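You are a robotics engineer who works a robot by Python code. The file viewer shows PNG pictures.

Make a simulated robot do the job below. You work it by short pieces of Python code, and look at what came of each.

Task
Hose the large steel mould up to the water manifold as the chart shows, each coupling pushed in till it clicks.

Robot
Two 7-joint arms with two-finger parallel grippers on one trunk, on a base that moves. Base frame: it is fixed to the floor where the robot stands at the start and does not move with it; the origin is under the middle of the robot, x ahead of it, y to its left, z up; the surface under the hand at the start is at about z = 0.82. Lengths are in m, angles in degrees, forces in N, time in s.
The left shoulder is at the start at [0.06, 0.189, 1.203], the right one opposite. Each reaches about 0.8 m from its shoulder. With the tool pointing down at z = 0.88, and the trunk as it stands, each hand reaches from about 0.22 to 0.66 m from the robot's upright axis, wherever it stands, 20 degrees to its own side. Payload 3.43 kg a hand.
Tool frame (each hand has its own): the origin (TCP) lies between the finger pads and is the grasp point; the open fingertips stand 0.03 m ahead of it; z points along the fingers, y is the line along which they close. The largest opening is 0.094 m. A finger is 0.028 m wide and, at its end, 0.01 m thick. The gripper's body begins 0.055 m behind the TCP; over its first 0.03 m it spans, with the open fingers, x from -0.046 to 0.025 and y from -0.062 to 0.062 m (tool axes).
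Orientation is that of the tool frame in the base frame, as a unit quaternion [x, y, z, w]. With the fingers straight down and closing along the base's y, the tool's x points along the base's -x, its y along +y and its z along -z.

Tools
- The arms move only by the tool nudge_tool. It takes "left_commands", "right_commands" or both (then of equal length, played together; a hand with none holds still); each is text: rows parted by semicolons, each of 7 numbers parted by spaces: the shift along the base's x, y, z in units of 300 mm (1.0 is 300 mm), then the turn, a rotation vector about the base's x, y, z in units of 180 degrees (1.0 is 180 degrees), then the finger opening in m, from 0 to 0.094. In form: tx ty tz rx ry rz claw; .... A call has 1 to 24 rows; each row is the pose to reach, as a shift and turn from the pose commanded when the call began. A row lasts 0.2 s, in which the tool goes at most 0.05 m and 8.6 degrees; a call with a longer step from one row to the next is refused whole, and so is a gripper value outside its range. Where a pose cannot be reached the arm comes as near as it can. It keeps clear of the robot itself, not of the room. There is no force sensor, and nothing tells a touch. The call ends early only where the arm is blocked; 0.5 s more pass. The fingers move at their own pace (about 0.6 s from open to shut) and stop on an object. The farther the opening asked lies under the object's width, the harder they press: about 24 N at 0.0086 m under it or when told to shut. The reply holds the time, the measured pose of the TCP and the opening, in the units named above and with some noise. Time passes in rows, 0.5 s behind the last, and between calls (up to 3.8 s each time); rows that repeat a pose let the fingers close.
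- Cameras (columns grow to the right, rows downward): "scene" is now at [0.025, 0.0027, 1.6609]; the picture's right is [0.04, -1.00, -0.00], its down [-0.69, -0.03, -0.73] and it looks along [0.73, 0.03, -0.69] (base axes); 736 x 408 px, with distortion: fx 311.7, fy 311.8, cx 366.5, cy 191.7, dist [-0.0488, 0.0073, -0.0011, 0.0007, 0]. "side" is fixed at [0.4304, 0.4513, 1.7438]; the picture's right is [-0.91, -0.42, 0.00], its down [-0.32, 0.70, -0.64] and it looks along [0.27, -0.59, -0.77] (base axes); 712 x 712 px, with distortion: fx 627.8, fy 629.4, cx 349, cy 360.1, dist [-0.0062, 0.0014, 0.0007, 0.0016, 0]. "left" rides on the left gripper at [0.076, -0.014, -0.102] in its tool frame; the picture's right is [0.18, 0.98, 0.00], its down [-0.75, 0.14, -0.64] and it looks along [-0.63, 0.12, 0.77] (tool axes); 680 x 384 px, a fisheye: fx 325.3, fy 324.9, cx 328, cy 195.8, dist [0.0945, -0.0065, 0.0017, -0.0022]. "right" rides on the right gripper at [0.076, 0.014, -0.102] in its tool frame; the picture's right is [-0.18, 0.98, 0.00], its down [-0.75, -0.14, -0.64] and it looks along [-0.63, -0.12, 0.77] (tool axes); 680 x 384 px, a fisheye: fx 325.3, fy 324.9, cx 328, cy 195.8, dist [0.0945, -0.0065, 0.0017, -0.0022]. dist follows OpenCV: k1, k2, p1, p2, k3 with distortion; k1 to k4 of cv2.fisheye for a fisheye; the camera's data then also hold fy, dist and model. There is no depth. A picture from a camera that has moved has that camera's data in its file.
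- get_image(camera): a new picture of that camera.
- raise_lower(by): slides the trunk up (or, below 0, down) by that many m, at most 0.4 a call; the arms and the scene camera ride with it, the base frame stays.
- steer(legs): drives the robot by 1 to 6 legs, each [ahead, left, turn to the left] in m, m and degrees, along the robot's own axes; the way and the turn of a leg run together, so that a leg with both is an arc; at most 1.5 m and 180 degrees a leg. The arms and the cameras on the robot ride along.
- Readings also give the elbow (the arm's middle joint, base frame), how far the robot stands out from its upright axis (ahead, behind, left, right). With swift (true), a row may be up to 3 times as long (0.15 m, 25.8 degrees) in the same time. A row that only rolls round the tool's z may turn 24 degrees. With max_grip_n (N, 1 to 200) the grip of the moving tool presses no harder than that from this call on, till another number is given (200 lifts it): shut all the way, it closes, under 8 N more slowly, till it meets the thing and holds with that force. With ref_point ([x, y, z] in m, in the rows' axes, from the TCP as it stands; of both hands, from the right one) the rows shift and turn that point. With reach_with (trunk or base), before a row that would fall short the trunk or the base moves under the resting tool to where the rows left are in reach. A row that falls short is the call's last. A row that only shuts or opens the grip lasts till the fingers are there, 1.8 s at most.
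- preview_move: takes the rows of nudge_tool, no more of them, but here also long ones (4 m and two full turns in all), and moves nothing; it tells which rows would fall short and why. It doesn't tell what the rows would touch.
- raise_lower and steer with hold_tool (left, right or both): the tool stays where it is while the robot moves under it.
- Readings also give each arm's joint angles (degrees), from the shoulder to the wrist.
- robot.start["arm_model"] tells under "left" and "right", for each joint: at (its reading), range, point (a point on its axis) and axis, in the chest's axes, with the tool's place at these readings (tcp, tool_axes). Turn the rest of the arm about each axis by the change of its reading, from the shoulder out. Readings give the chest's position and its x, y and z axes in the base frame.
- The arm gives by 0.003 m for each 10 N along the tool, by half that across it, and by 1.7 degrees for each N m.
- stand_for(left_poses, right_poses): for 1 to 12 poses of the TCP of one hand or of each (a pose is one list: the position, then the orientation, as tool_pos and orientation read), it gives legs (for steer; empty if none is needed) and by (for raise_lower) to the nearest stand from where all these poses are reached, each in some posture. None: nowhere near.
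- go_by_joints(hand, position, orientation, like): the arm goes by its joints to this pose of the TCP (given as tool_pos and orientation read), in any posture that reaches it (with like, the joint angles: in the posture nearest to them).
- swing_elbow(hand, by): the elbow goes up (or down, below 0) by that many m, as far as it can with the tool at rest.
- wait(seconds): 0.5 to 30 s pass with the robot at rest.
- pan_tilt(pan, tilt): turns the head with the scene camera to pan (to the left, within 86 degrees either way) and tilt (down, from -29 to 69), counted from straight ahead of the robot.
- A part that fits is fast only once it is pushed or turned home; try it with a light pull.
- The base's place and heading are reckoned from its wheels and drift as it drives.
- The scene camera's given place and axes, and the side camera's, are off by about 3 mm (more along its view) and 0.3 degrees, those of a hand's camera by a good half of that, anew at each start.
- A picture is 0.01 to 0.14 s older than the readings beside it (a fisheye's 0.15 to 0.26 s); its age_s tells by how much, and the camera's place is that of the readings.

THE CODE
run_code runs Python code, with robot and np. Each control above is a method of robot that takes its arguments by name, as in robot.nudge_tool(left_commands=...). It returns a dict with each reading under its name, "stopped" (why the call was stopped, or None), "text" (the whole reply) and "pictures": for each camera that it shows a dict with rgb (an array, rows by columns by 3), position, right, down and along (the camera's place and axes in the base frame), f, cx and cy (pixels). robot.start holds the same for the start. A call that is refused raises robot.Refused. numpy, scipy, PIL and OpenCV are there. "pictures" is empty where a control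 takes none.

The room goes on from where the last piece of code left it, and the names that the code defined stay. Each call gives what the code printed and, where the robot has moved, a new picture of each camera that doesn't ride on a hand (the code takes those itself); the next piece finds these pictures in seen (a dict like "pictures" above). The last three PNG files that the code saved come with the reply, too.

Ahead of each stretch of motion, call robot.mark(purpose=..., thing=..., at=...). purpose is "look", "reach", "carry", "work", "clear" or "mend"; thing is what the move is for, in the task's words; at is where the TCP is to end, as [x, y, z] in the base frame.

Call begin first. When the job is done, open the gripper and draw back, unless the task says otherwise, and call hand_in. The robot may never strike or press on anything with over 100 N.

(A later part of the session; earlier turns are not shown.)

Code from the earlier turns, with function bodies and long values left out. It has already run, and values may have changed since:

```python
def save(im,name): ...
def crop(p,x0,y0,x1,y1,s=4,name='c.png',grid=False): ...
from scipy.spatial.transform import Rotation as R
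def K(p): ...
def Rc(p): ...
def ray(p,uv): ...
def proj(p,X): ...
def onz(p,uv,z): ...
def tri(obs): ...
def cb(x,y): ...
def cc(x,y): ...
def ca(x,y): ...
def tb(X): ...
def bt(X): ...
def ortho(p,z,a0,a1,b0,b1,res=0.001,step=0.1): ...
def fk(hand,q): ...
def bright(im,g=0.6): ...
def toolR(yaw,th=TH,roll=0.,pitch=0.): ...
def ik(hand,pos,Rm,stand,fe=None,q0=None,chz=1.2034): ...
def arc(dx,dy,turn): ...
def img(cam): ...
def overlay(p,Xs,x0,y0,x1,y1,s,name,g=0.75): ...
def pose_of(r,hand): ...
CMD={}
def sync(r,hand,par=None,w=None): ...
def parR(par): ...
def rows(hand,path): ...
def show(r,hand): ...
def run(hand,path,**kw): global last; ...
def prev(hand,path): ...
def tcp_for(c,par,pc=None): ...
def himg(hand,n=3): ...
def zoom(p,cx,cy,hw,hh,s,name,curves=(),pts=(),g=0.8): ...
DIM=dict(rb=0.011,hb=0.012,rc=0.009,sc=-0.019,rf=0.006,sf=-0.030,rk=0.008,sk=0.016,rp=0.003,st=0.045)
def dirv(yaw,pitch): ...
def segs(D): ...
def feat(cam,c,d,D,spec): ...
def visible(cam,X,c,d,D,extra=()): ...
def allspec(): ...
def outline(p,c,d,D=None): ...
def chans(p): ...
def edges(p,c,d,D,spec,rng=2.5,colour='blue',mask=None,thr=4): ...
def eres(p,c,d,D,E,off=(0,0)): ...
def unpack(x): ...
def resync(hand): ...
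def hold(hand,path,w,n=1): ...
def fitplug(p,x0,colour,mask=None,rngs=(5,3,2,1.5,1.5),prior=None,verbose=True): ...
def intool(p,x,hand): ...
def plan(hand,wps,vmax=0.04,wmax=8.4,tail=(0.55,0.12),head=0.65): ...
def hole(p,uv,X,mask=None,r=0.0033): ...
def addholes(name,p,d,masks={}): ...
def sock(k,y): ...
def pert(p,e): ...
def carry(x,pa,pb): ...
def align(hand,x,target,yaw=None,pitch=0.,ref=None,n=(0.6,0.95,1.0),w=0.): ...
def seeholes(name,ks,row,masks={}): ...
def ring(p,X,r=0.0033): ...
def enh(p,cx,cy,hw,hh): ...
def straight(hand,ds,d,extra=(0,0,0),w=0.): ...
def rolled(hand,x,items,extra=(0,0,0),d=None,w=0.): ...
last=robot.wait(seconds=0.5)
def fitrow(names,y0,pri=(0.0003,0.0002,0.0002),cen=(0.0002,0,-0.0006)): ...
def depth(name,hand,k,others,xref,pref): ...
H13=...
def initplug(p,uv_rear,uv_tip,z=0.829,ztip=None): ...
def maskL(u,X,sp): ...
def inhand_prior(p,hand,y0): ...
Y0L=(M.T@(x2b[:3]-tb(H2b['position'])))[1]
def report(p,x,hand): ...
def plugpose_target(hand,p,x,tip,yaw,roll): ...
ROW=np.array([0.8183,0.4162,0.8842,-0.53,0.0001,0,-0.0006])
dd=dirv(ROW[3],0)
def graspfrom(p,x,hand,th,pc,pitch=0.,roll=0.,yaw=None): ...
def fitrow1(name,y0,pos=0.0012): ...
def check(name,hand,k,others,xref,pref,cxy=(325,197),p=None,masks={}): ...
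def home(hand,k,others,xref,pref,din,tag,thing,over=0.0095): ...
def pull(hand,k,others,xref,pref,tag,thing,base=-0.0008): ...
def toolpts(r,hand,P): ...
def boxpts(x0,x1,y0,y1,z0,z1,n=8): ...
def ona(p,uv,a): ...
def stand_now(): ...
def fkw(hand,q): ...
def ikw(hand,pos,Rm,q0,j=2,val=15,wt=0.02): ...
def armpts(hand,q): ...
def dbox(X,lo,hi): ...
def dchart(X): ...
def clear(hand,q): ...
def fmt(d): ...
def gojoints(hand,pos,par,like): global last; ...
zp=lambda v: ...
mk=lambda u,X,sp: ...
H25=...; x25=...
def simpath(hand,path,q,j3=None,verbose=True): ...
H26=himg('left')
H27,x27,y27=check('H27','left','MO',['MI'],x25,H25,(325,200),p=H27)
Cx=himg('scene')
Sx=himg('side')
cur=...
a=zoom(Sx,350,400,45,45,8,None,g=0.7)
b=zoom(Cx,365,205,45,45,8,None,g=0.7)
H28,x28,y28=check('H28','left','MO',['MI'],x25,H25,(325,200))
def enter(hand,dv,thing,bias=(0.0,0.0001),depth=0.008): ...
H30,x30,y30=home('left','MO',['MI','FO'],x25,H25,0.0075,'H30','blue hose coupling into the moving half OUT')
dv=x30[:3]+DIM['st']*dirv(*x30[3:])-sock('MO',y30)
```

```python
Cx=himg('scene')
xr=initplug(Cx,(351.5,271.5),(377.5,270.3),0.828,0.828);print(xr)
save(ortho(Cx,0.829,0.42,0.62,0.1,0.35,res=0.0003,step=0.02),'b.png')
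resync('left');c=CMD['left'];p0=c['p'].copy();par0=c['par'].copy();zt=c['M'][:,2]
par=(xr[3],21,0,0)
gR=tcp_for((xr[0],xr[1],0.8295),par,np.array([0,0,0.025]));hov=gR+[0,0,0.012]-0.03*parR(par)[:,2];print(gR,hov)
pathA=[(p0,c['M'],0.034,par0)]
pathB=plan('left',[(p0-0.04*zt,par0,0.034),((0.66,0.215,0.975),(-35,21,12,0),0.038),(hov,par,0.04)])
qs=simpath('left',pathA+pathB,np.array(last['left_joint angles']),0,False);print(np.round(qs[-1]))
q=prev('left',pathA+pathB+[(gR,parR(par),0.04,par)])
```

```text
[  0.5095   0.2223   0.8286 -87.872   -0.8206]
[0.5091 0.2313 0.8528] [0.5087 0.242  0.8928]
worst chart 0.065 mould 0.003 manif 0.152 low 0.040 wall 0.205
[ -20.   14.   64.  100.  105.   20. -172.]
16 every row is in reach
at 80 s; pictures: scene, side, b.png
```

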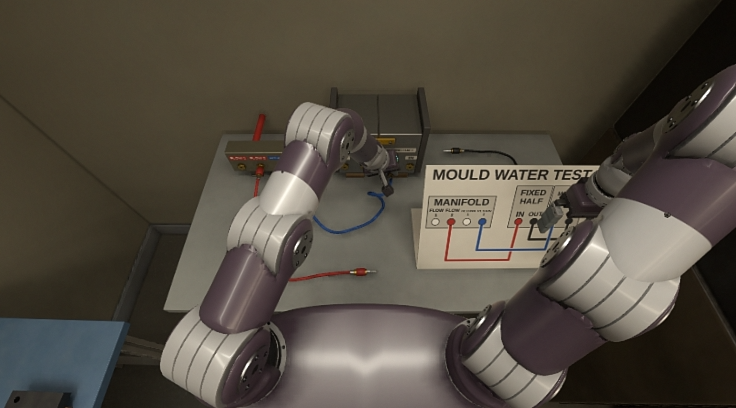

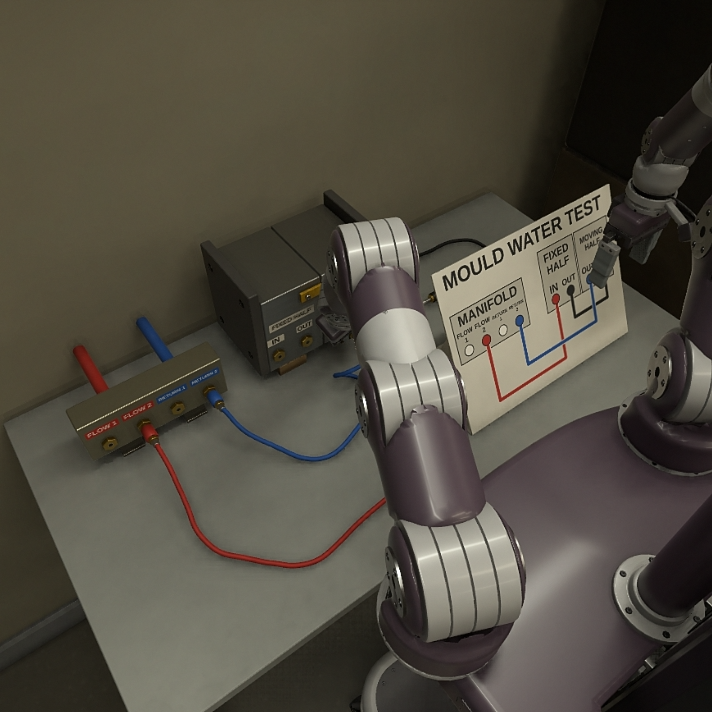

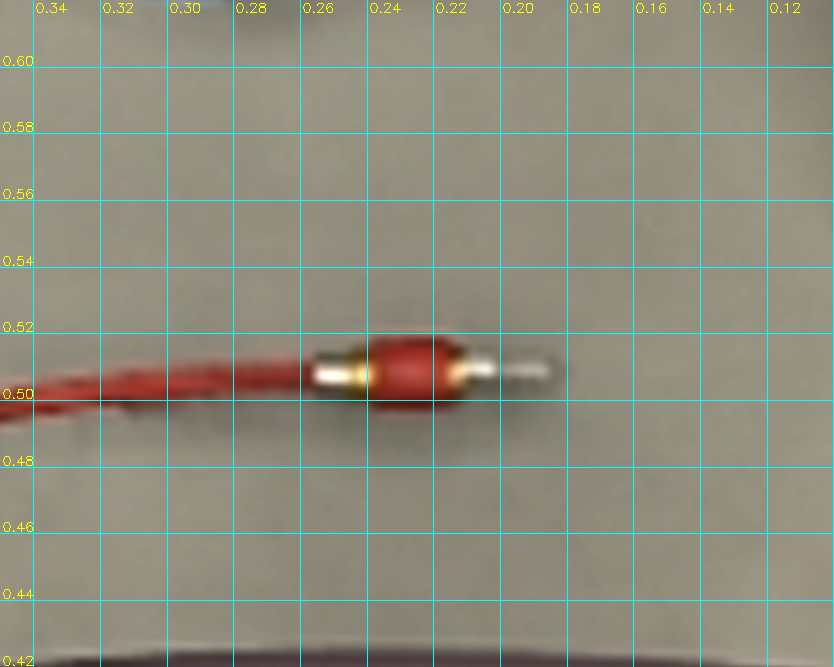

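```python
robot.mark(purpose='reach',thing='loose red hose coupling',at=[float(v) for v in bt(gR)])
r=run('left',pathA+pathB)
H32=himg('left');crop(bright(H32['rgb'],0.8),0,0,680,384,2,'a.png')
x32,E=fitplug(H32,[0.5095,0.226,0.8292,-88,-1],'red',rngs=(7,5,3,2,1.5,1.5),prior=lambda v:np.r_[(v[2]-0.8293)/0.0004*0.4])
zoom(H32,335,110,60,70,7,'b.png',[outline(H32,bt(x32[:3]),bt(dirv(*x32[3:])))],[e[1] for e in E]);
```

```text
left t 83.3 stopped None tcp [0.5039 0.2446 0.8958] err mm [-4.8  2.6  3. ] rot err [ 0.05 -0.07 -0.09] w 0.0402 q [-19.6, 13.3, 63.4, 100.7, 106.5, 20.2, -173.7] chest z 1.1991
plug [  0.5079   0.2291   0.8292 -89.3165  -0.8665] n 107 rms 0.31 sd [0.0001 0.0004 0.0004 0.1075 0.2224]
at 83 s; pictures: scene, side, a.png, b.png
```

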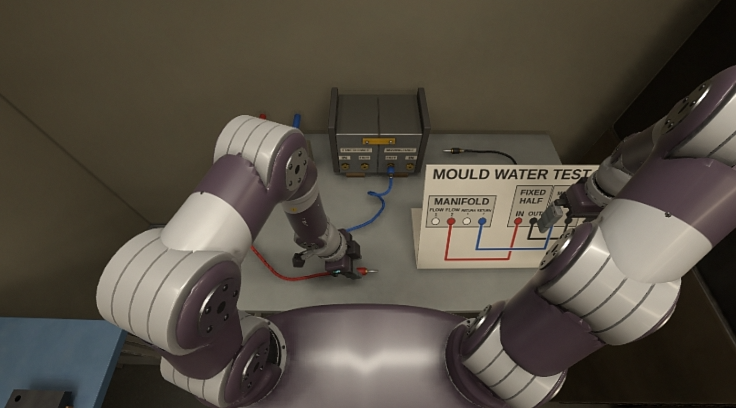

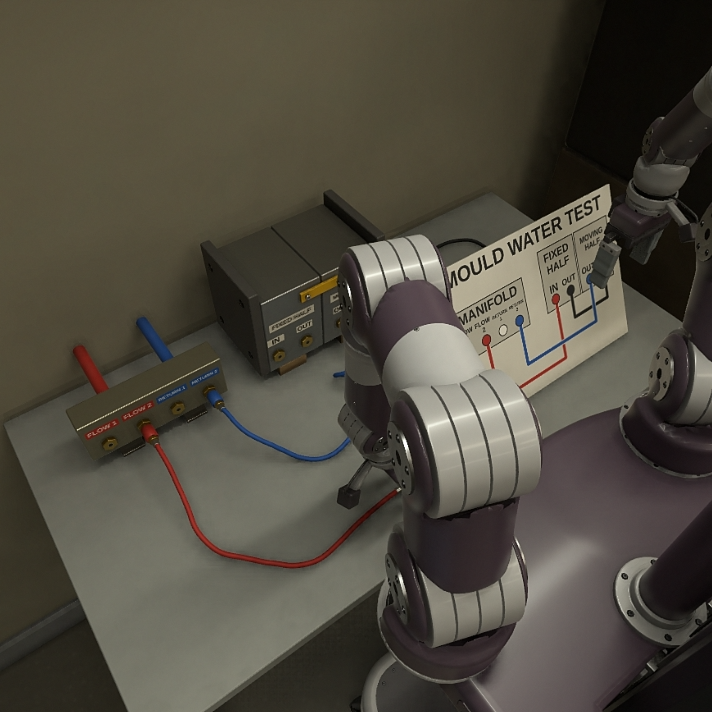

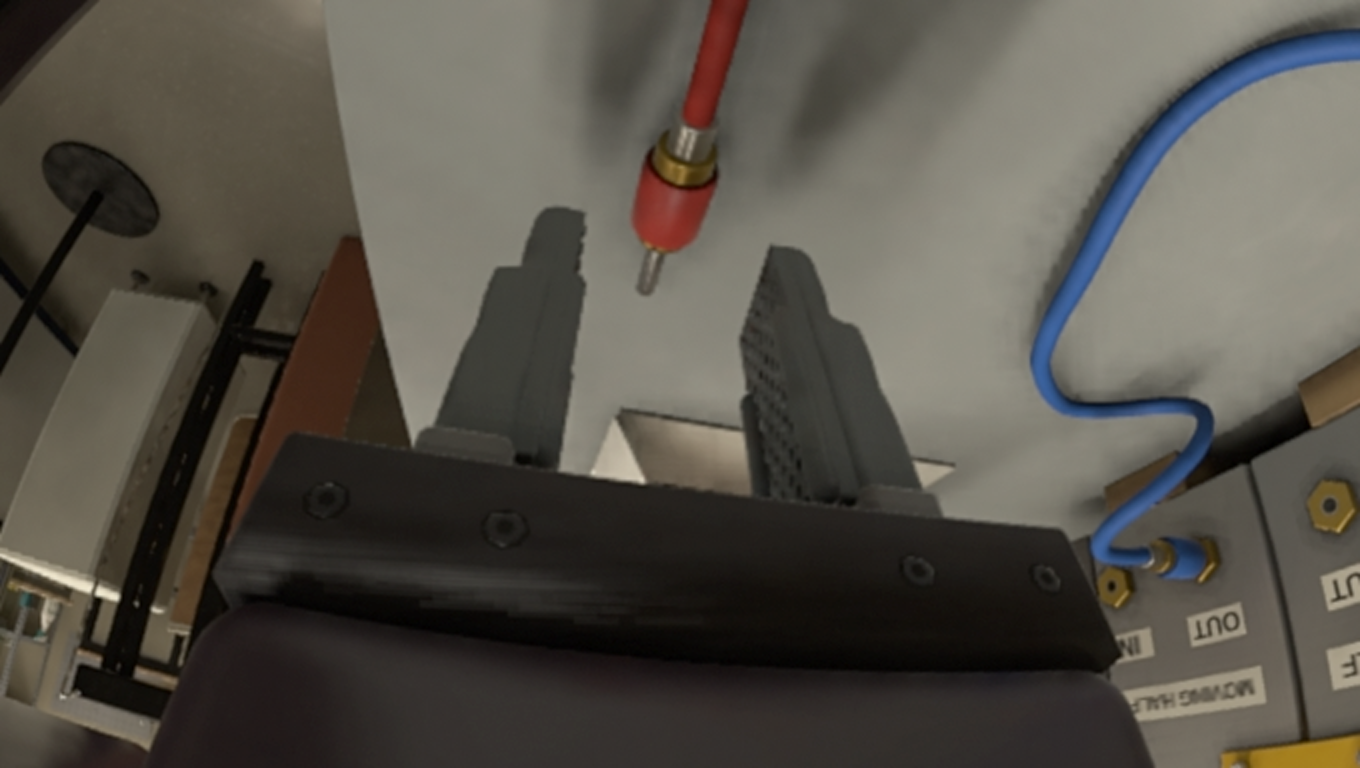

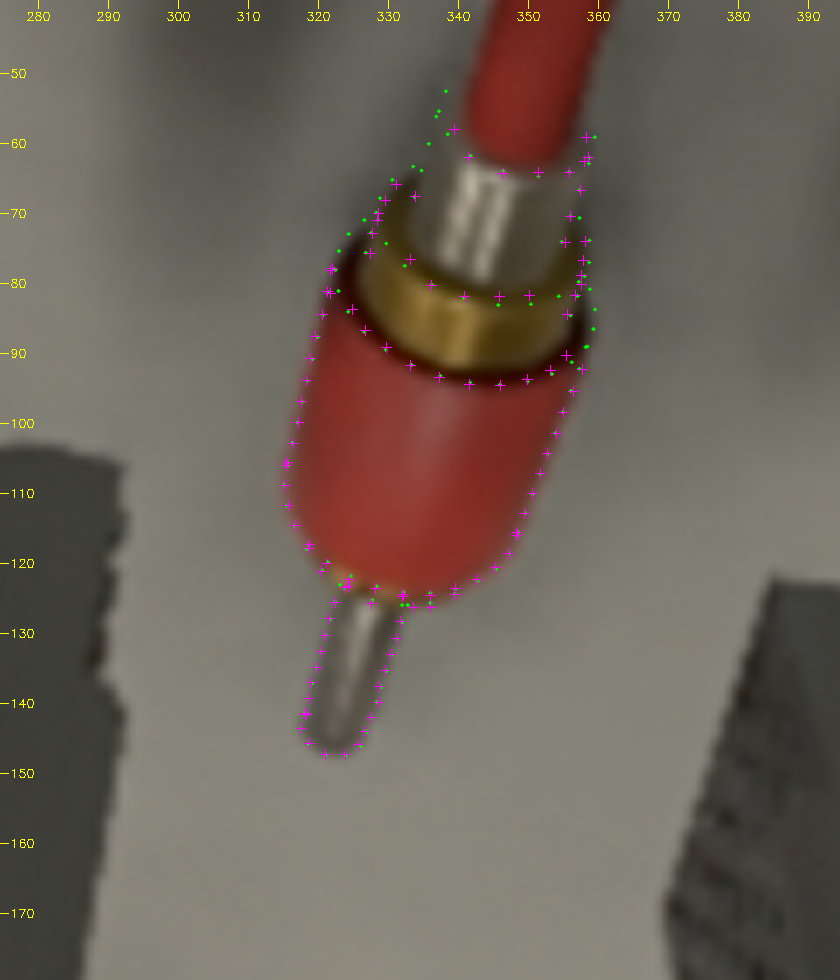

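```python
resync('left')
g,par=graspfrom(H32,x32,'left',20.5,(-0.0006,0,0.0250));g[2]=0.8526
path=plan('left',[(g+[0,0,0.012],par,0.036),(g,par,0.033)],vmax=0.016,tail=(0.3,))
path=hold('left',path,0.0,2)
q=prev('left',path)
if 'every row' in q['text']:
    robot.mark(purpose='reach',thing='loose red hose coupling',at=[float(v) for v in bt(g)])
    r=run('left',path)
    H33=himg('left')
    x33,E=fitplug(H33,x32,'red',maskL,rngs=(5,4,3,2,1.5,1.5),prior=inhand_prior(H33,'left',Y0L))
    zoom(H33,335,155,55,60,8,'a.png',[outline(H33,bt(x33[:3]),bt(dirv(*x33[3:])))],[e[1] for e in E]);report(H33,x33,'left');
```

```text
plug [0.5054 0.228  0.8293] tcp [0.5053 0.2373 0.8525] low corner 0.8194801145411507
6 every row is in reach
left t 85.2 stopped None tcp [0.5079 0.2377 0.8528] err mm [2.6 0.5 0.2] rot err [ 0.06  0.02 -0.24] w 0.0194 q [-20.8, 14.8, 77.0, 83.5, 99.4, 19.3, -166.6] chest z 1.1983
plug [  0.5101   0.2278   0.8298 -89.3766  -0.4763] n 52 rms 0.23 sd [0.0001 0.0008 0.0006 0.1035 0.3393]
in tool [-0.002   0.0013  0.0262] theta 20.919192342129143 lat 0.1781044157873051 finger front 0.012516731302144628 rear -0.013637520250113968
at 85 s; pictures: scene, side, a.png
```

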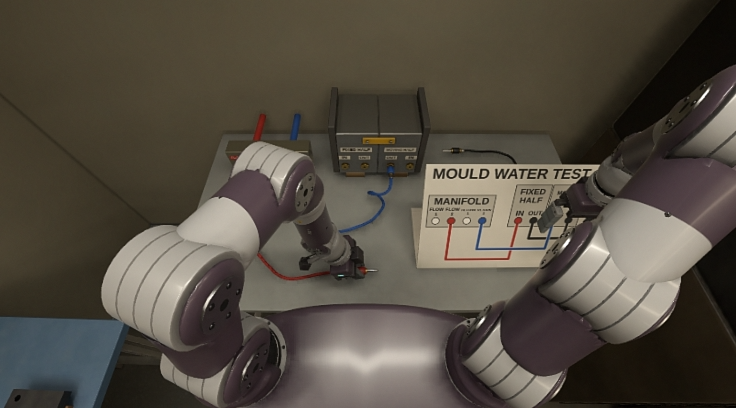

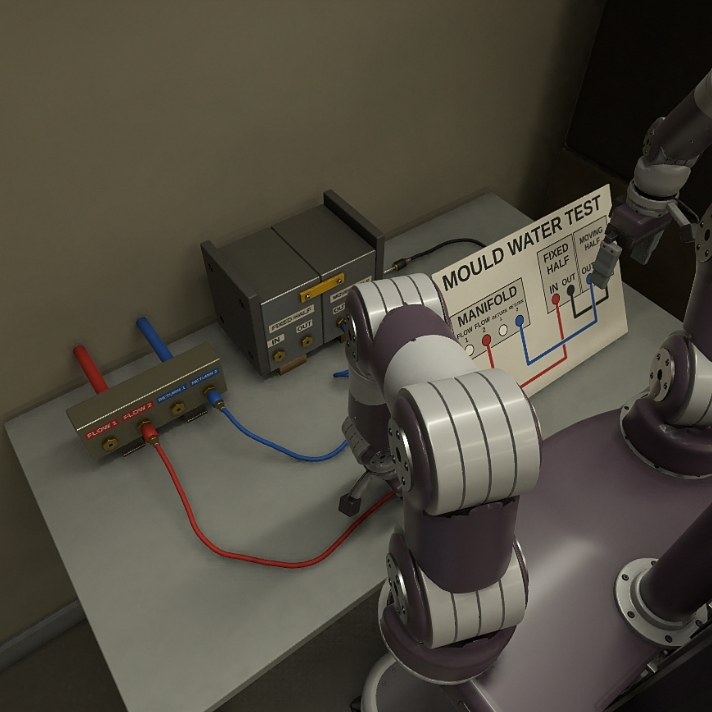

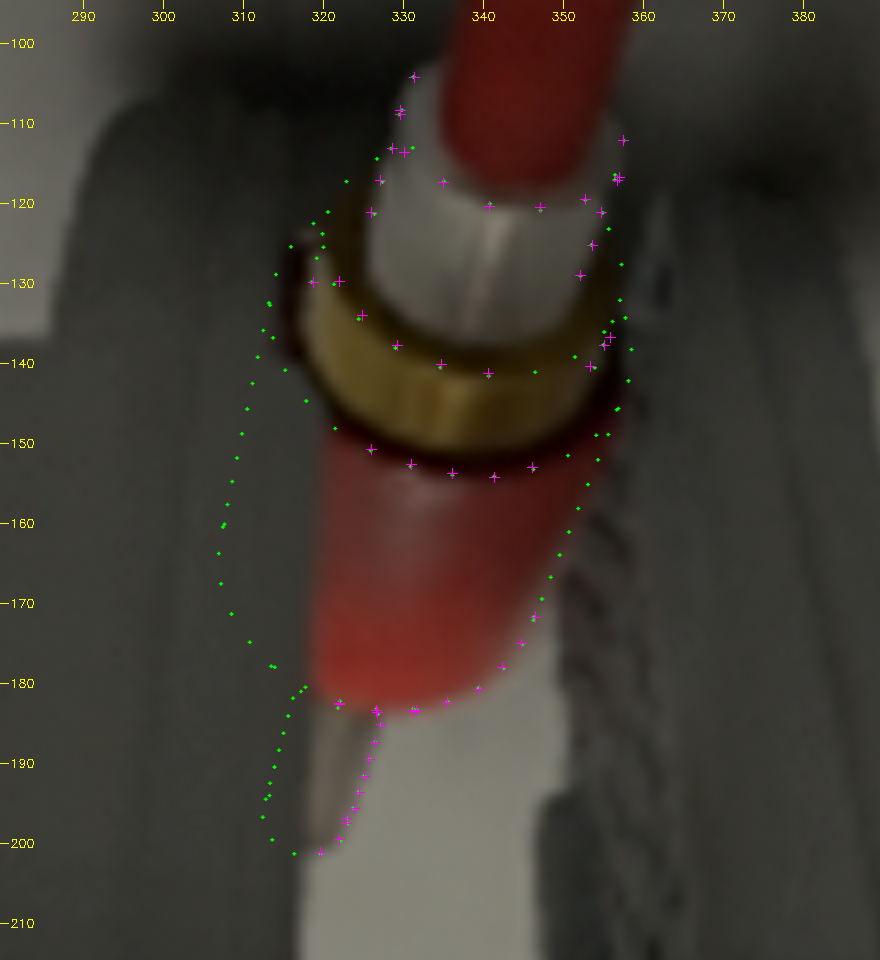

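```python
resync('left');p0=CMD['left']['p'];par0=CMD['left']['par']
pre,par=plugpose_target('left',H33,x33,sock('FI',ROW)+[-0.011,-0.0005,0.0],ROW[3],16);print(pre,par)
path=plan('left',[(p0+[0.012,0.0,0.04],(-80,20.5,1,0),0),((0.63,0.245,0.94),(-42,21,8,0),0),(pre,par,0)],vmax=0.035)
ext=[(path[-1][0]+dd*s,path[-1][1],0,par) for s in (0.015,0.03,0.04)]
qs=simpath('left',path+ext,np.array(last['left_joint angles']),10,False);print(np.round(qs[-4:]))
q=prev('left',path+ext+[(path[-1][0]+dd*0.052,path[-1][1],0,par)])
if 'every row' in q['text']:
    robot.mark(purpose='carry',thing='red hose coupling to the fixed half IN',at=[float(v) for v in bt(pre)])
    r=run('left',path)
    H34,x34,y34=check('H34','left','FI',['FO','MI'],x33,H33,(325,200))
```

```text
[0.7503 0.2814 0.9068] [-0.7012 20.9192 16.     -0.0491]
worst chart 0.126 mould 0.004 manif 0.036 low 0.021 wall 0.206
[[ -9.  54.  10.  95. 104.  12. -90.]
 [ -9.  55.  10.  91.  90.  12. -76.]
 [ -8.  57.  10.  87.  76.  12. -62.]
 [ -8.  58.  10.  84.  67.  13. -53.]]
17 every row is in reach
left t 88.2 stopped None tcp [0.7491 0.2811 0.9066] err mm [-1.2 -0.3 -0.2] rot err [ 0.   -0.05  0.07] w 0.0194 q [-8.8, 45.4, 26.7, 85.4, 95.9, 11.6, -81.7] chest z 1.2004
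FO [226.6418 169.038 ] 3.26 pred [227.0983 168.4212]
MI [ 73.3545 104.6244] 2.9 pred [ 72.5095 103.7641]
row [ 0.8197  0.4155  0.8838 -0.4815] sd [0.0007 0.0003 0.0003 0.0973] rms 0.51
plug [ 0.7615  0.277   0.8841 -0.5359  0.017 ] tip-sock mm [-12.57   1.16   0.95]
at 88 s; pictures: scene, side, a.png, b.png
```

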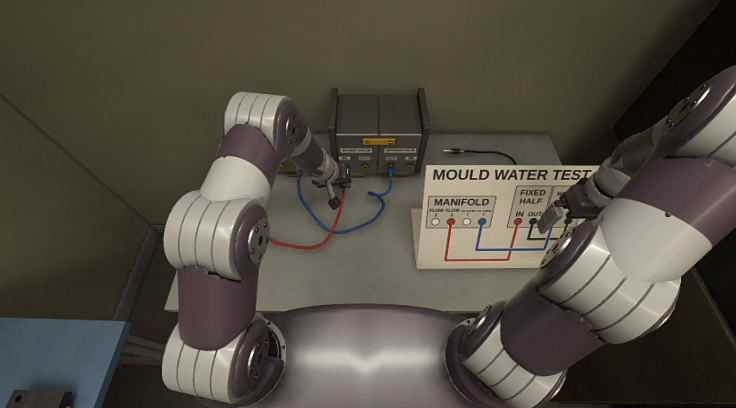

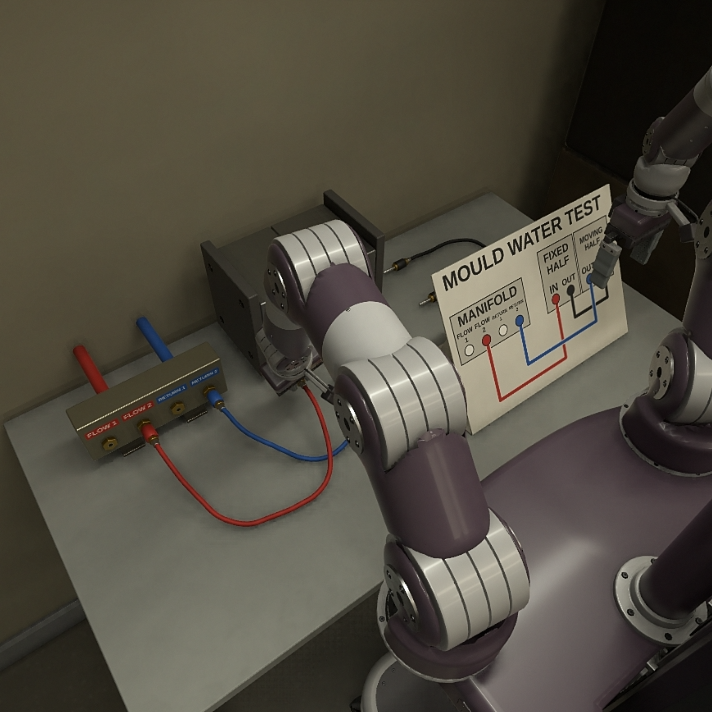

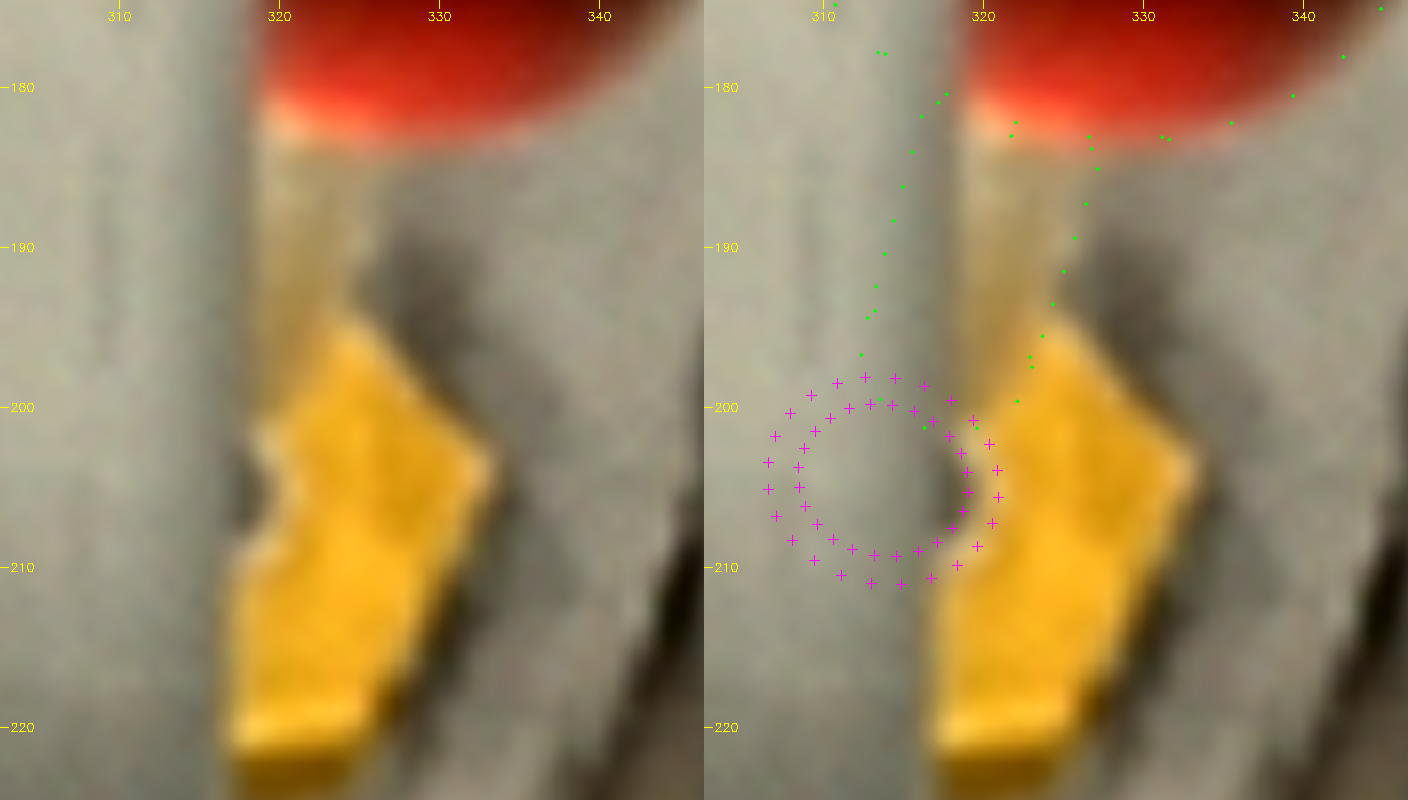

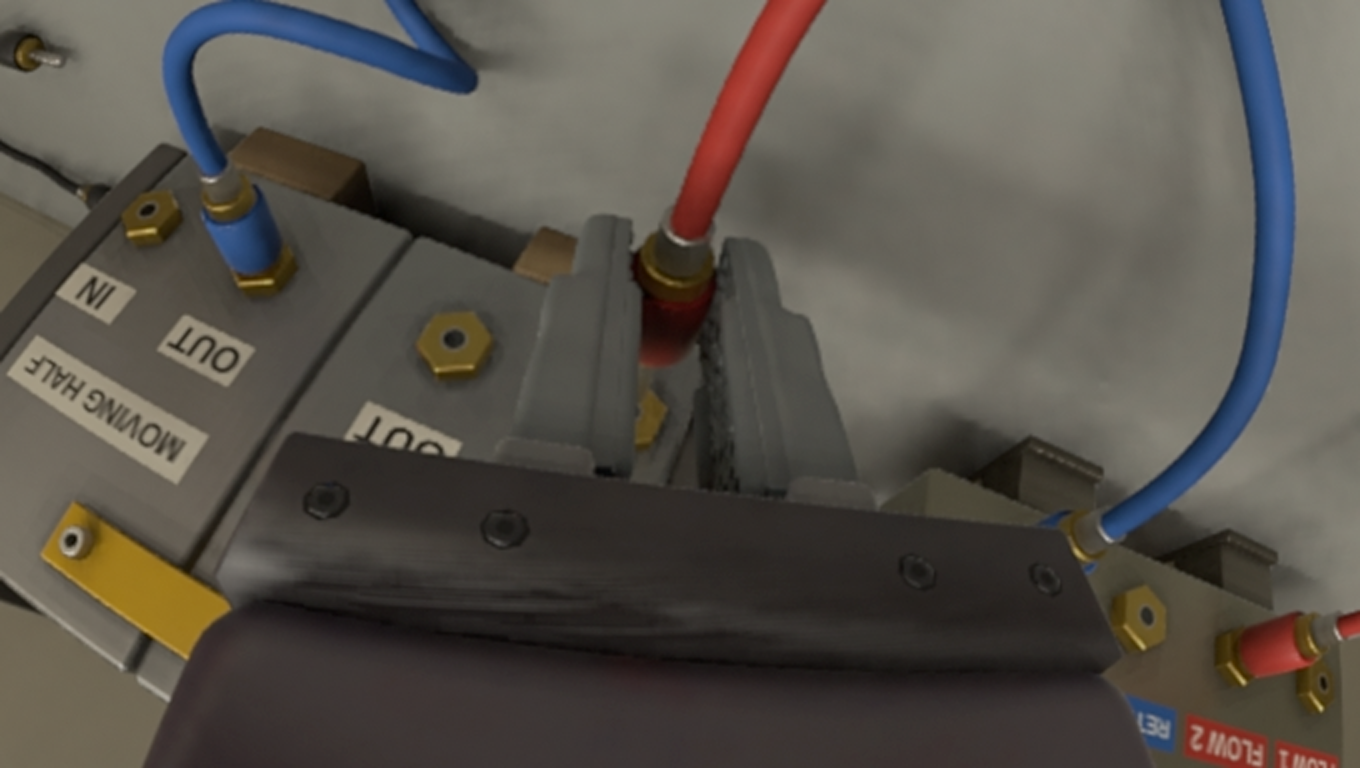

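```python
dv=x34[:3]+DIM['st']*dirv(*x34[3:])-sock('FI',y34)
enter('left',dv,'red hose coupling into the fixed half IN',bias=(0.0001,0.0003))
H35,x35,y35=check('H35','left','FI',['FO','MI','R1'],x33,H33,(325,190))
```

```text
extra [ 0.     -0.0011 -0.0007]
left t 89.6 stopped None tcp [0.7684 0.2795 0.9055] err mm [-2.4 -0.7 -0.7] rot err [-0.14  0.12 -0.1 ] w 0.0195 q [-8.5, 52.8, 15.8, 87.0, 86.0, 11.8, -72.0] chest z 1.2003
FO [223.6369 152.5234] 3.24 pred [223.7538 152.9745]
MI [61.9863 86.9954] 3.0 pred [60.0445 87.6547]
R1 [595.6208 304.0139] 3.18 pred [598.6177 304.0113]
row [ 0.8204  0.4157  0.8835 -0.6822] sd [0.0002 0.0002 0.0001 0.0506] rms 1.64
plug [ 0.782   0.2756  0.8819 -0.6778 -0.0162] tip-sock mm [ 7.81 -0.28 -0.39]
at 90 s; pictures: scene, side, a.png, b.png
```

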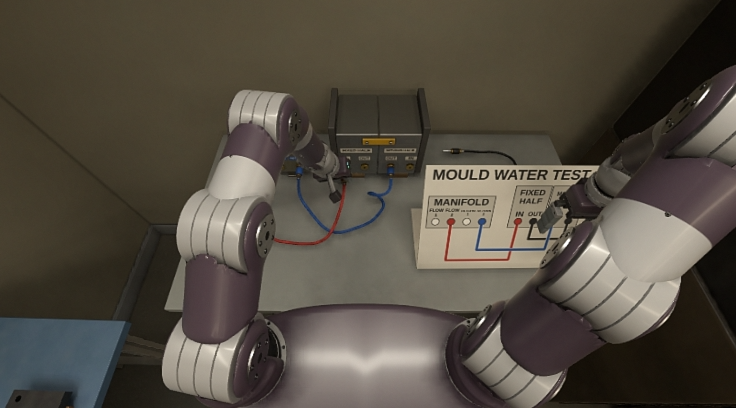

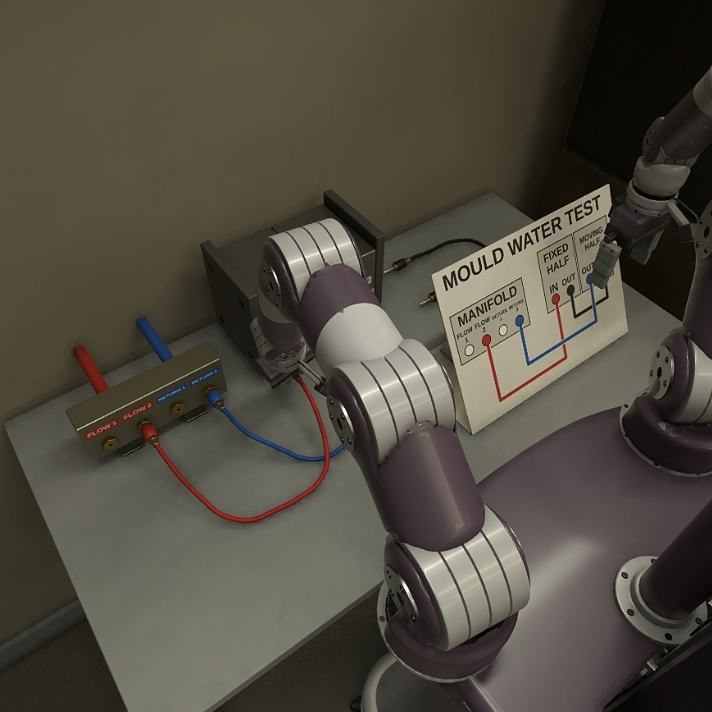

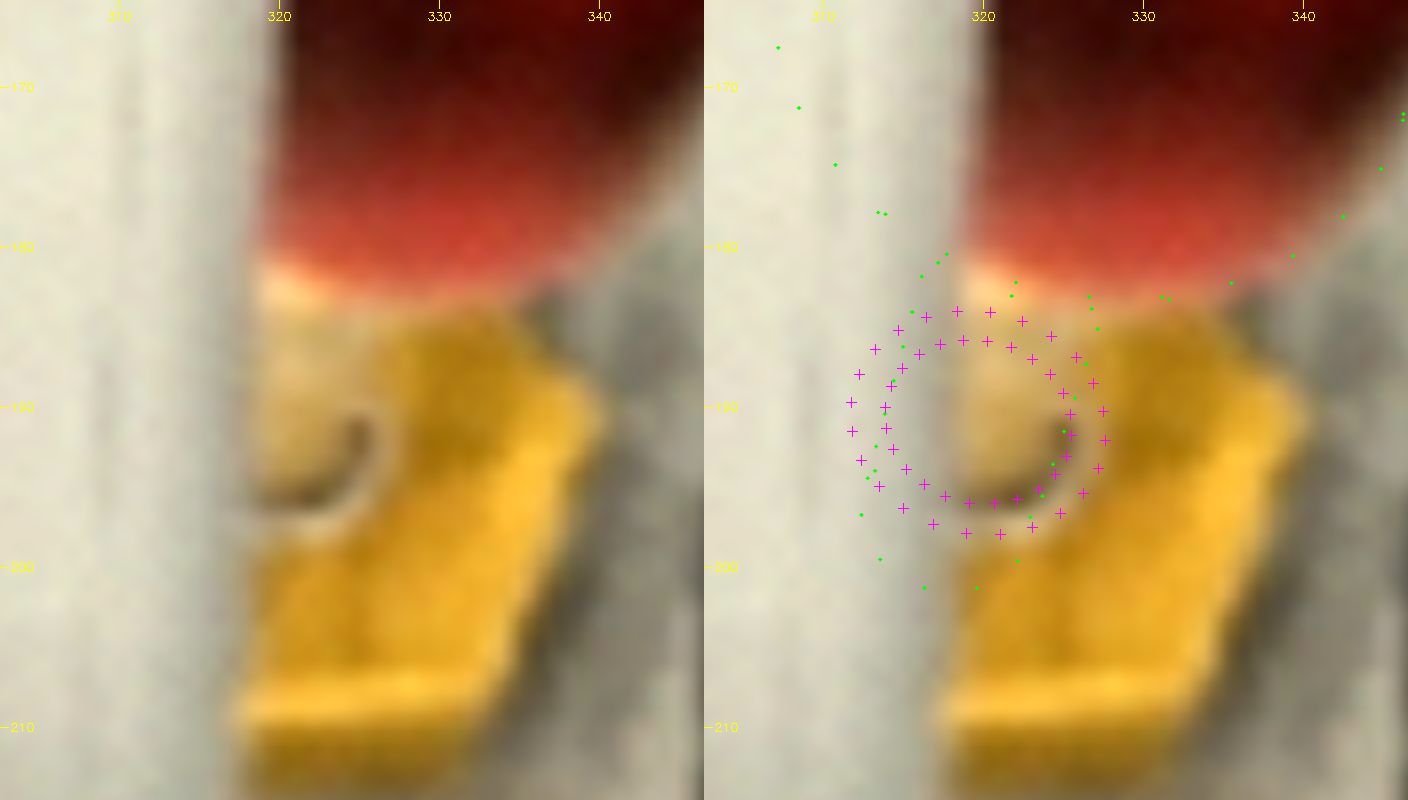

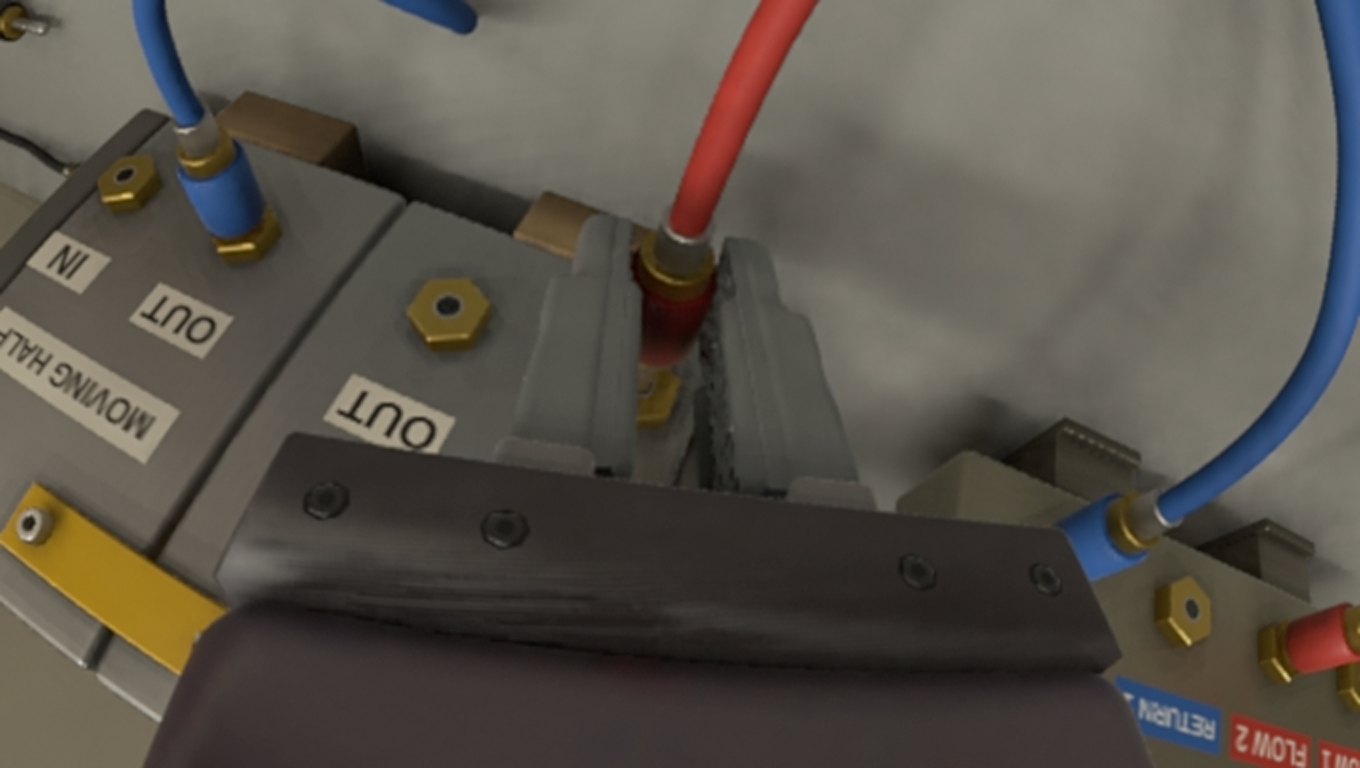

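```python
H36,x36,y36=home('left','FI',['FO','MI','R1'],x33,H33,0.0076,'H36','red hose coupling into the fixed half IN')
dv=x36[:3]+DIM['st']*dirv(*x36[3:])-sock('FI',y36)
if dv[0]>0.028:
    H37,x37,y37=pull('left','FI',['FO','MI','R1'],x33,H33,'H37','the red coupling in the fixed half IN',base=-0.0015)
```

```text
8 every row is in reach
left t 91.4 stopped None tcp [0.7907 0.2785 0.9058] err mm [-11.   -1.4  -0.9] rot err [-0.03  1.09 -0.3 ] w 0.0195 q [-7.9, 62.6, 1.4, 87.8, 64.7, 13.7, -50.8] chest z 1.2006
FO [220.1238 129.6773] 3.3 pred [219.214  131.4524]
MI [50.7874 65.8135] 3.08 pred [48.4695 67.8305]
R1 [622.3942 296.262 ] 3.26 pred [623.8086 297.1533]
row [ 0.8192  0.4162  0.883  -0.6774] sd [0.0002 0.0002 0.0001 0.0459] rms 1.62
plug [ 0.8019  0.2759  0.8817 -1.0158 -1.0981] tip-sock mm [28.83 -0.81 -1.02]
lag 0.009532796080559383
left t 92.3 stopped None tcp [0.7884 0.2792 0.9049] err mm [ 1.2 -0.9 -1.8] rot err [-0.14  0.03  0.03] w 0.0195 q [-8.2, 58.4, 7.4, 87.2, 75.9, 12.2, -61.8] chest z 1.2001
FO [220.1714 128.8032] 3.33 pred [220.6502 130.2805]
MI [50.0227 64.2879] 2.97 pred [49.287  65.9218]
R1 [620.705  296.1144] 3.23 pred [620.2018 295.8531]
row [ 0.818   0.4162  0.8842 -0.5616] sd [0.0002 0.0002 0.0001 0.0462] rms 1.65
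plug [ 0.8009  0.2757  0.8828 -0.5184  0.1162] tip-sock mm [28.86 -0.52 -0.1 ]
at 92 s; pictures: scene, side, a.png, b.png
```

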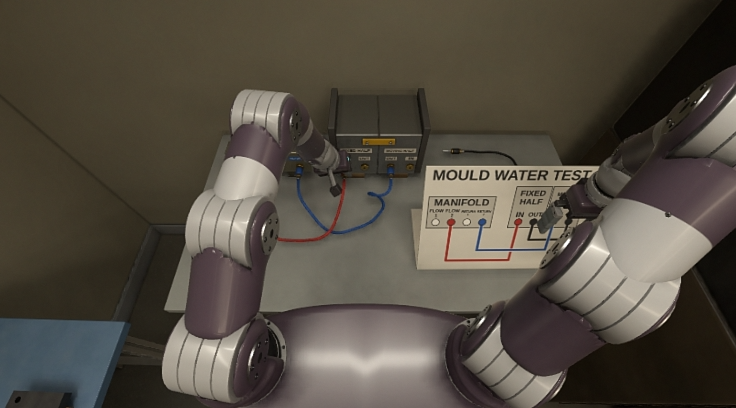

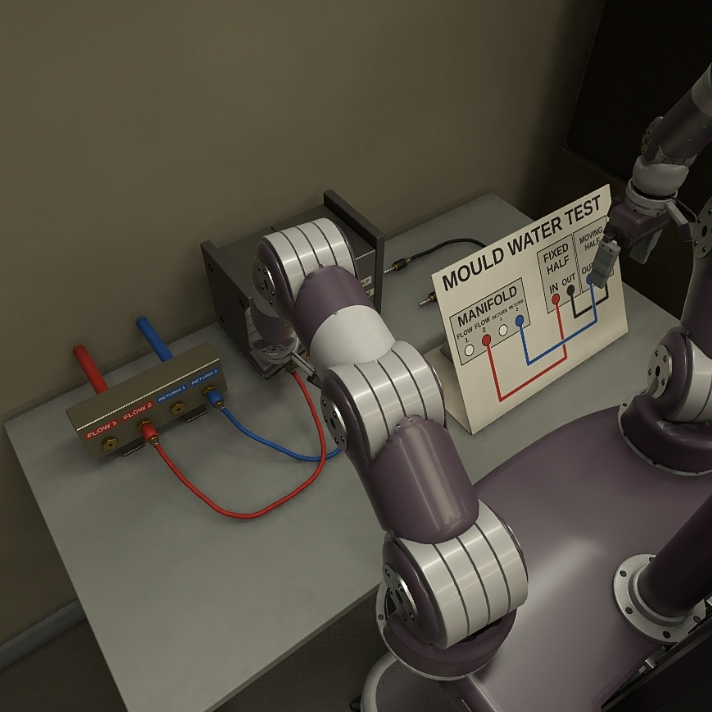

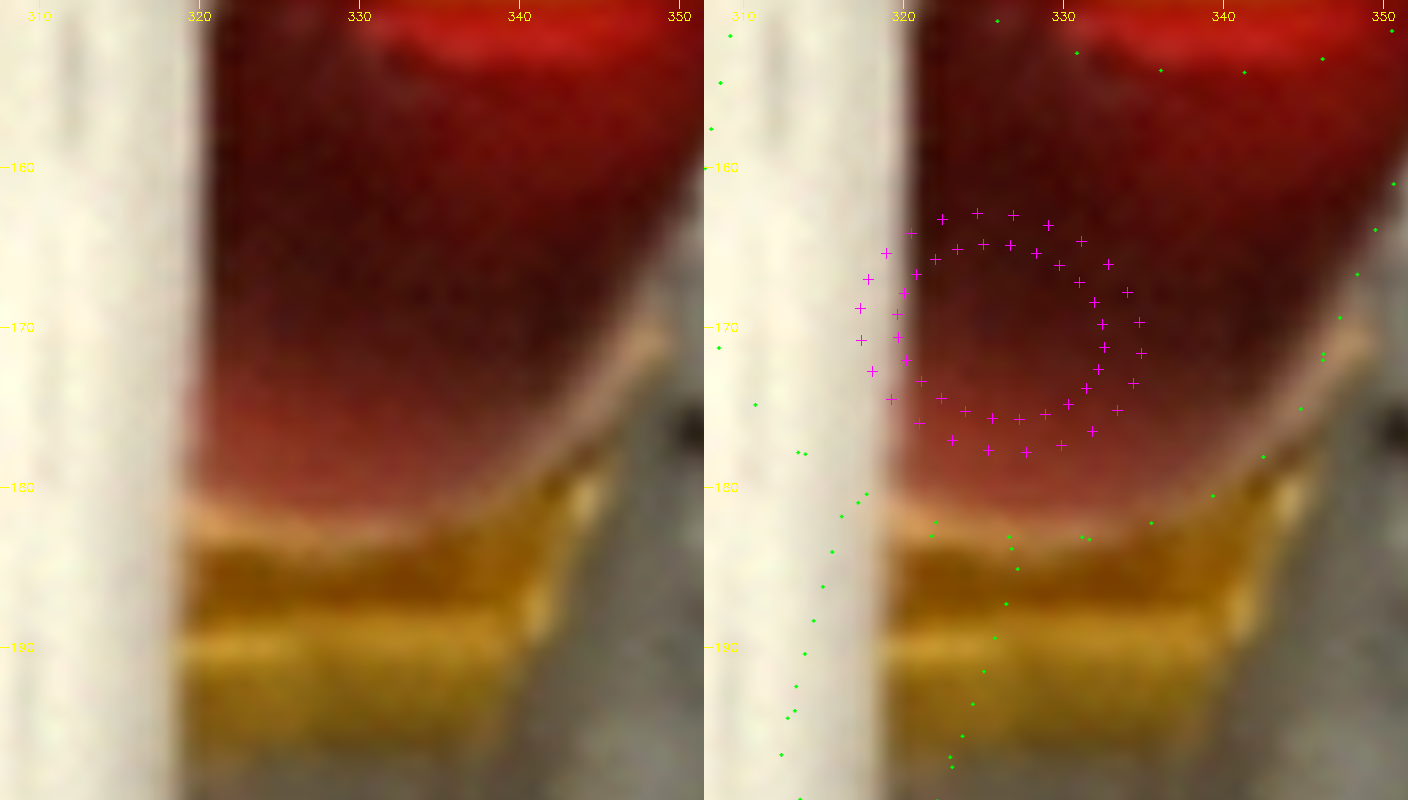

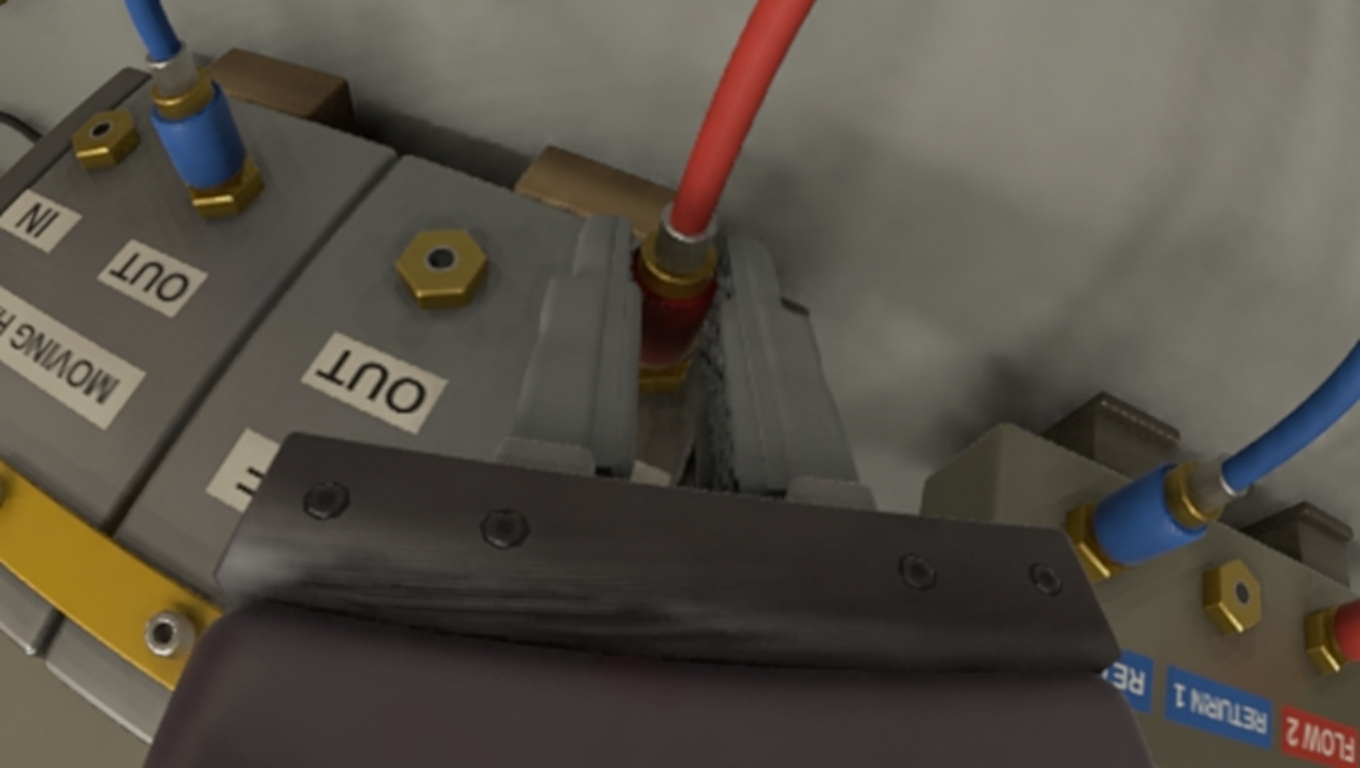

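```python
def z2(u,v): return ((u+.5)/2-.5,(v+.5)/2-.5)
Sx=himg('side');Cx=himg('scene')
for nm,obs in dict(near=[(H27,z2(209,65)),(H26,z2(939,459)),(H13,z2(1080,440))],neartip=[(H27,z2(283,94)),(H26,z2(976,436)),(H13,z2(1120,407))],far=[(H27,z2(280,237)),(H26,z2(1048,488)),(H13,z2(1250,442))],fartip=[(H27,z2(341,269)),(H26,z2(1087,467))]).items():
    X,e=tri(obs);print(nm,tb(X),e)
X,e=tri([(Sx,ca(208,422)),(Cx,(426.5,165.8))]);print('chart corner',tb(X),e)
STAND=[None]
_sn=stand_now
def stand_now():
    if STAND[0] is None: return _sn()
    a,b,z,h=STAND[0];return np.array([a,b,z]),R.from_euler('z',h,degrees=True).as_matrix()
print(_sn())
for stn in [(0.30,0.18,1.2,0),(0.33,0.18,1.2,0),(0.36,0.18,1.2,0),(0.33,0.18,1.28,0),(0.36,0.15,1.28,0)]:
    STAND[0]=stn;print(stn)
    for nm,c_,par,q0 in [('near',(0.816,-0.103,0.83),(90,21,0,0),[15,60,0,80,60,25,-140]),('far',(0.939,-0.105,0.83),(90,21,0,0),[15,60,0,80,60,25,-140]),('FOpre',(0.762,0.216,0.884),(0,21,0,0),[-30,50,10,90,0,15,0]),('MIpre',(0.762,0.076,0.884),(0,21,22,0),[-30,50,10,90,0,15,0]),('2nd',(0.83,-0.07,0.83),(0,21,0,0),[0,50,10,90,0,15,0])]:
        g=tcp_for(c_,par,np.array([0,0,0.025]));q,e=ikw('right',g,parR(par),q0,2,0);print('  ',nm,np.round(q),round(e,1),fmt(clear('right',q)))
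STAND[0]=None
```

```text
near [ 0.8101 -0.0965  0.8312] [array([-0.4,  3.3]), array([-0.2, -0.2]), array([-1.9, -1.1])]
neartip [ 0.8153 -0.0558  0.8287] [array([-2.5,  4.4]), array([-0.4, -1.4]), array([-1.6, -1.3])]
far [ 0.9312 -0.1005  0.8301] [array([-0.6,  3.1]), array([-0.5, -0.2]), array([-1.5, -1.8])]
fartip [ 0.9889 -0.0972  0.7985] [array([-0.5, -0.1]), array([ 0.3, -0.2])]
chart corner [0.6699 0.0695 1.0785] [array([0.2, 0.4]), array([ 0. , -0.3])]
(array([0.2125, 0.215 , 1.2001]), array([[ 0.9998,  0.0144,  0.0033],
       [-0.0144,  0.9998, -0.0012],
       [-0.0033,  0.0011,  1.    ]]))
(0.3, 0.18, 1.2, 0)
   near [  21.   74.    0.   73.   29.   44. -134.] 0.0 chart 0.067 mould 0.124 manif 0.473 low 0.000 wall 0.142
   far [  17.   93.  -12.   47.   24.   55. -120.] 43.4 chart 0.053 mould 0.114 manif 0.463 low -0.001 wall 0.051
   FOpre [-35.  56.   0. 108.  84. -12. -51.] 0.0 chart 0.094 mould 0.041 manif 0.123 low 0.054 wall 0.243
   MIpre [-27.  57.   0. 114. -93.  28. 114.] 0.0 chart 0.003 mould 0.041 manif 0.220 low 0.043 wall 0.243
   2nd [  9.  65.   0. 102. -21.  -9.  12.] 0.0 chart 0.029 mould 0.044 manif 0.393 low 0.000 wall 0.175
(0.33, 0.18, 1.2, 0)
   near [  23.   71.    0.   83.   32.   39. -139.] 0.0 chart 0.078 mould 0.124 manif 0.473 low 0.000 wall 0.142
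   far [  18.   91.  -12.   52.   24.   55. -122.] 25.2 chart 0.065 mould 0.120 manif 0.469 low -0.001 wall 0.037
   FOpre [-38.  55.   0. 114.  68. -14. -32.] 0.0 chart 0.094 mould 0.041 manif 0.123 low 0.054 wall 0.243
   MIpre [ -29.   56.    0.  120. -100.   29.  124.] 0.0 chart 0.003 mould 0.041 manif 0.220 low 0.043 wall 0.243
   2nd [ 10.  64.   0. 110. -14. -15.   4.] 0.0 chart 0.033 mould 0.044 manif 0.393 low 0.000 wall 0.175
(0.36, 0.18, 1.2, 0)
   near [  24.   68.    0.   91.   35.   35. -146.] 0.0 chart 0.086 mould 0.124 manif 0.473 low 0.000 wall 0.142
   far [  19.   89.  -12.   57.   24.   55. -124.] 8.0 chart 0.074 mould 0.124 manif 0.473 low -0.000 wall 0.024
   FOpre [-41.  53.   0. 119.  57. -16. -17.] 0.0 chart 0.094 mould 0.041 manif 0.123 low 0.054 wall 0.243
   MIpre [ -32.   55.    0.  126. -106.   30.  134.] 0.0 chart 0.003 mould 0.041 manif 0.220 low 0.043 wall 0.243
   2nd [ 11.  63.   0. 117. -11. -21.   0.] 0.0 chart 0.035 mould 0.044 manif 0.393 low 0.000 wall 0.175
(0.33, 0.18, 1.28, 0)
   near [  23.   85.    0.   71.   33.   38. -141.] 0.0 chart 0.081 mould 0.124 manif 0.473 low 0.000 wall 0.142
   far [  18.  105.  -12.   37.   24.   55. -122.] 32.8 chart 0.068 mould 0.117 manif 0.466 low 0.004 wall 0.044
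   FOpre [-38.  69.   0. 106.  48. -17. -11.] 0.0 chart 0.094 mould 0.041 manif 0.123 low 0.054 wall 0.243
   MIpre [ -29.   70.    0.  112. -110.   31.  136.] 0.0 chart 0.003 mould 0.041 manif 0.220 low 0.043 wall 0.243
   2nd [ 10.  78.   0. 100. -11. -18.   1.] 0.0 chart 0.035 mould 0.044 manif 0.393 low 0.000 wall 0.175
(0.36, 0.15, 1.28, 0)
   near [  20.   81.    0.   84.   42.   30. -150.] 0.0 chart 0.093 mould 0.124 manif 0.473 low 0.000 wall 0.142
   far [  16.  104.  -12.   41.   25.   55. -121.] 6.4 chart 0.082 mould 0.125 manif 0.474 low 0.001 wall 0.024
   FOpre [-44.  68.   0. 107.  54. -18. -11.] 0.0 chart 0.094 mould 0.041 manif 0.123 low 0.054 wall 0.243
   MIpre [ -37.   70.    0.  114. -106.   31.  139.] 0.0 chart 0.003 mould 0.041 manif 0.220 low 0.043 wall 0.243
   2nd [  6.  77.   0. 107.  -5. -25.  -1.] 0.0 chart 0.035 mould 0.044 manif 0.393 low 0.000 wall 0.175
at 92 s; pictures: none, as the robot has not moved
```

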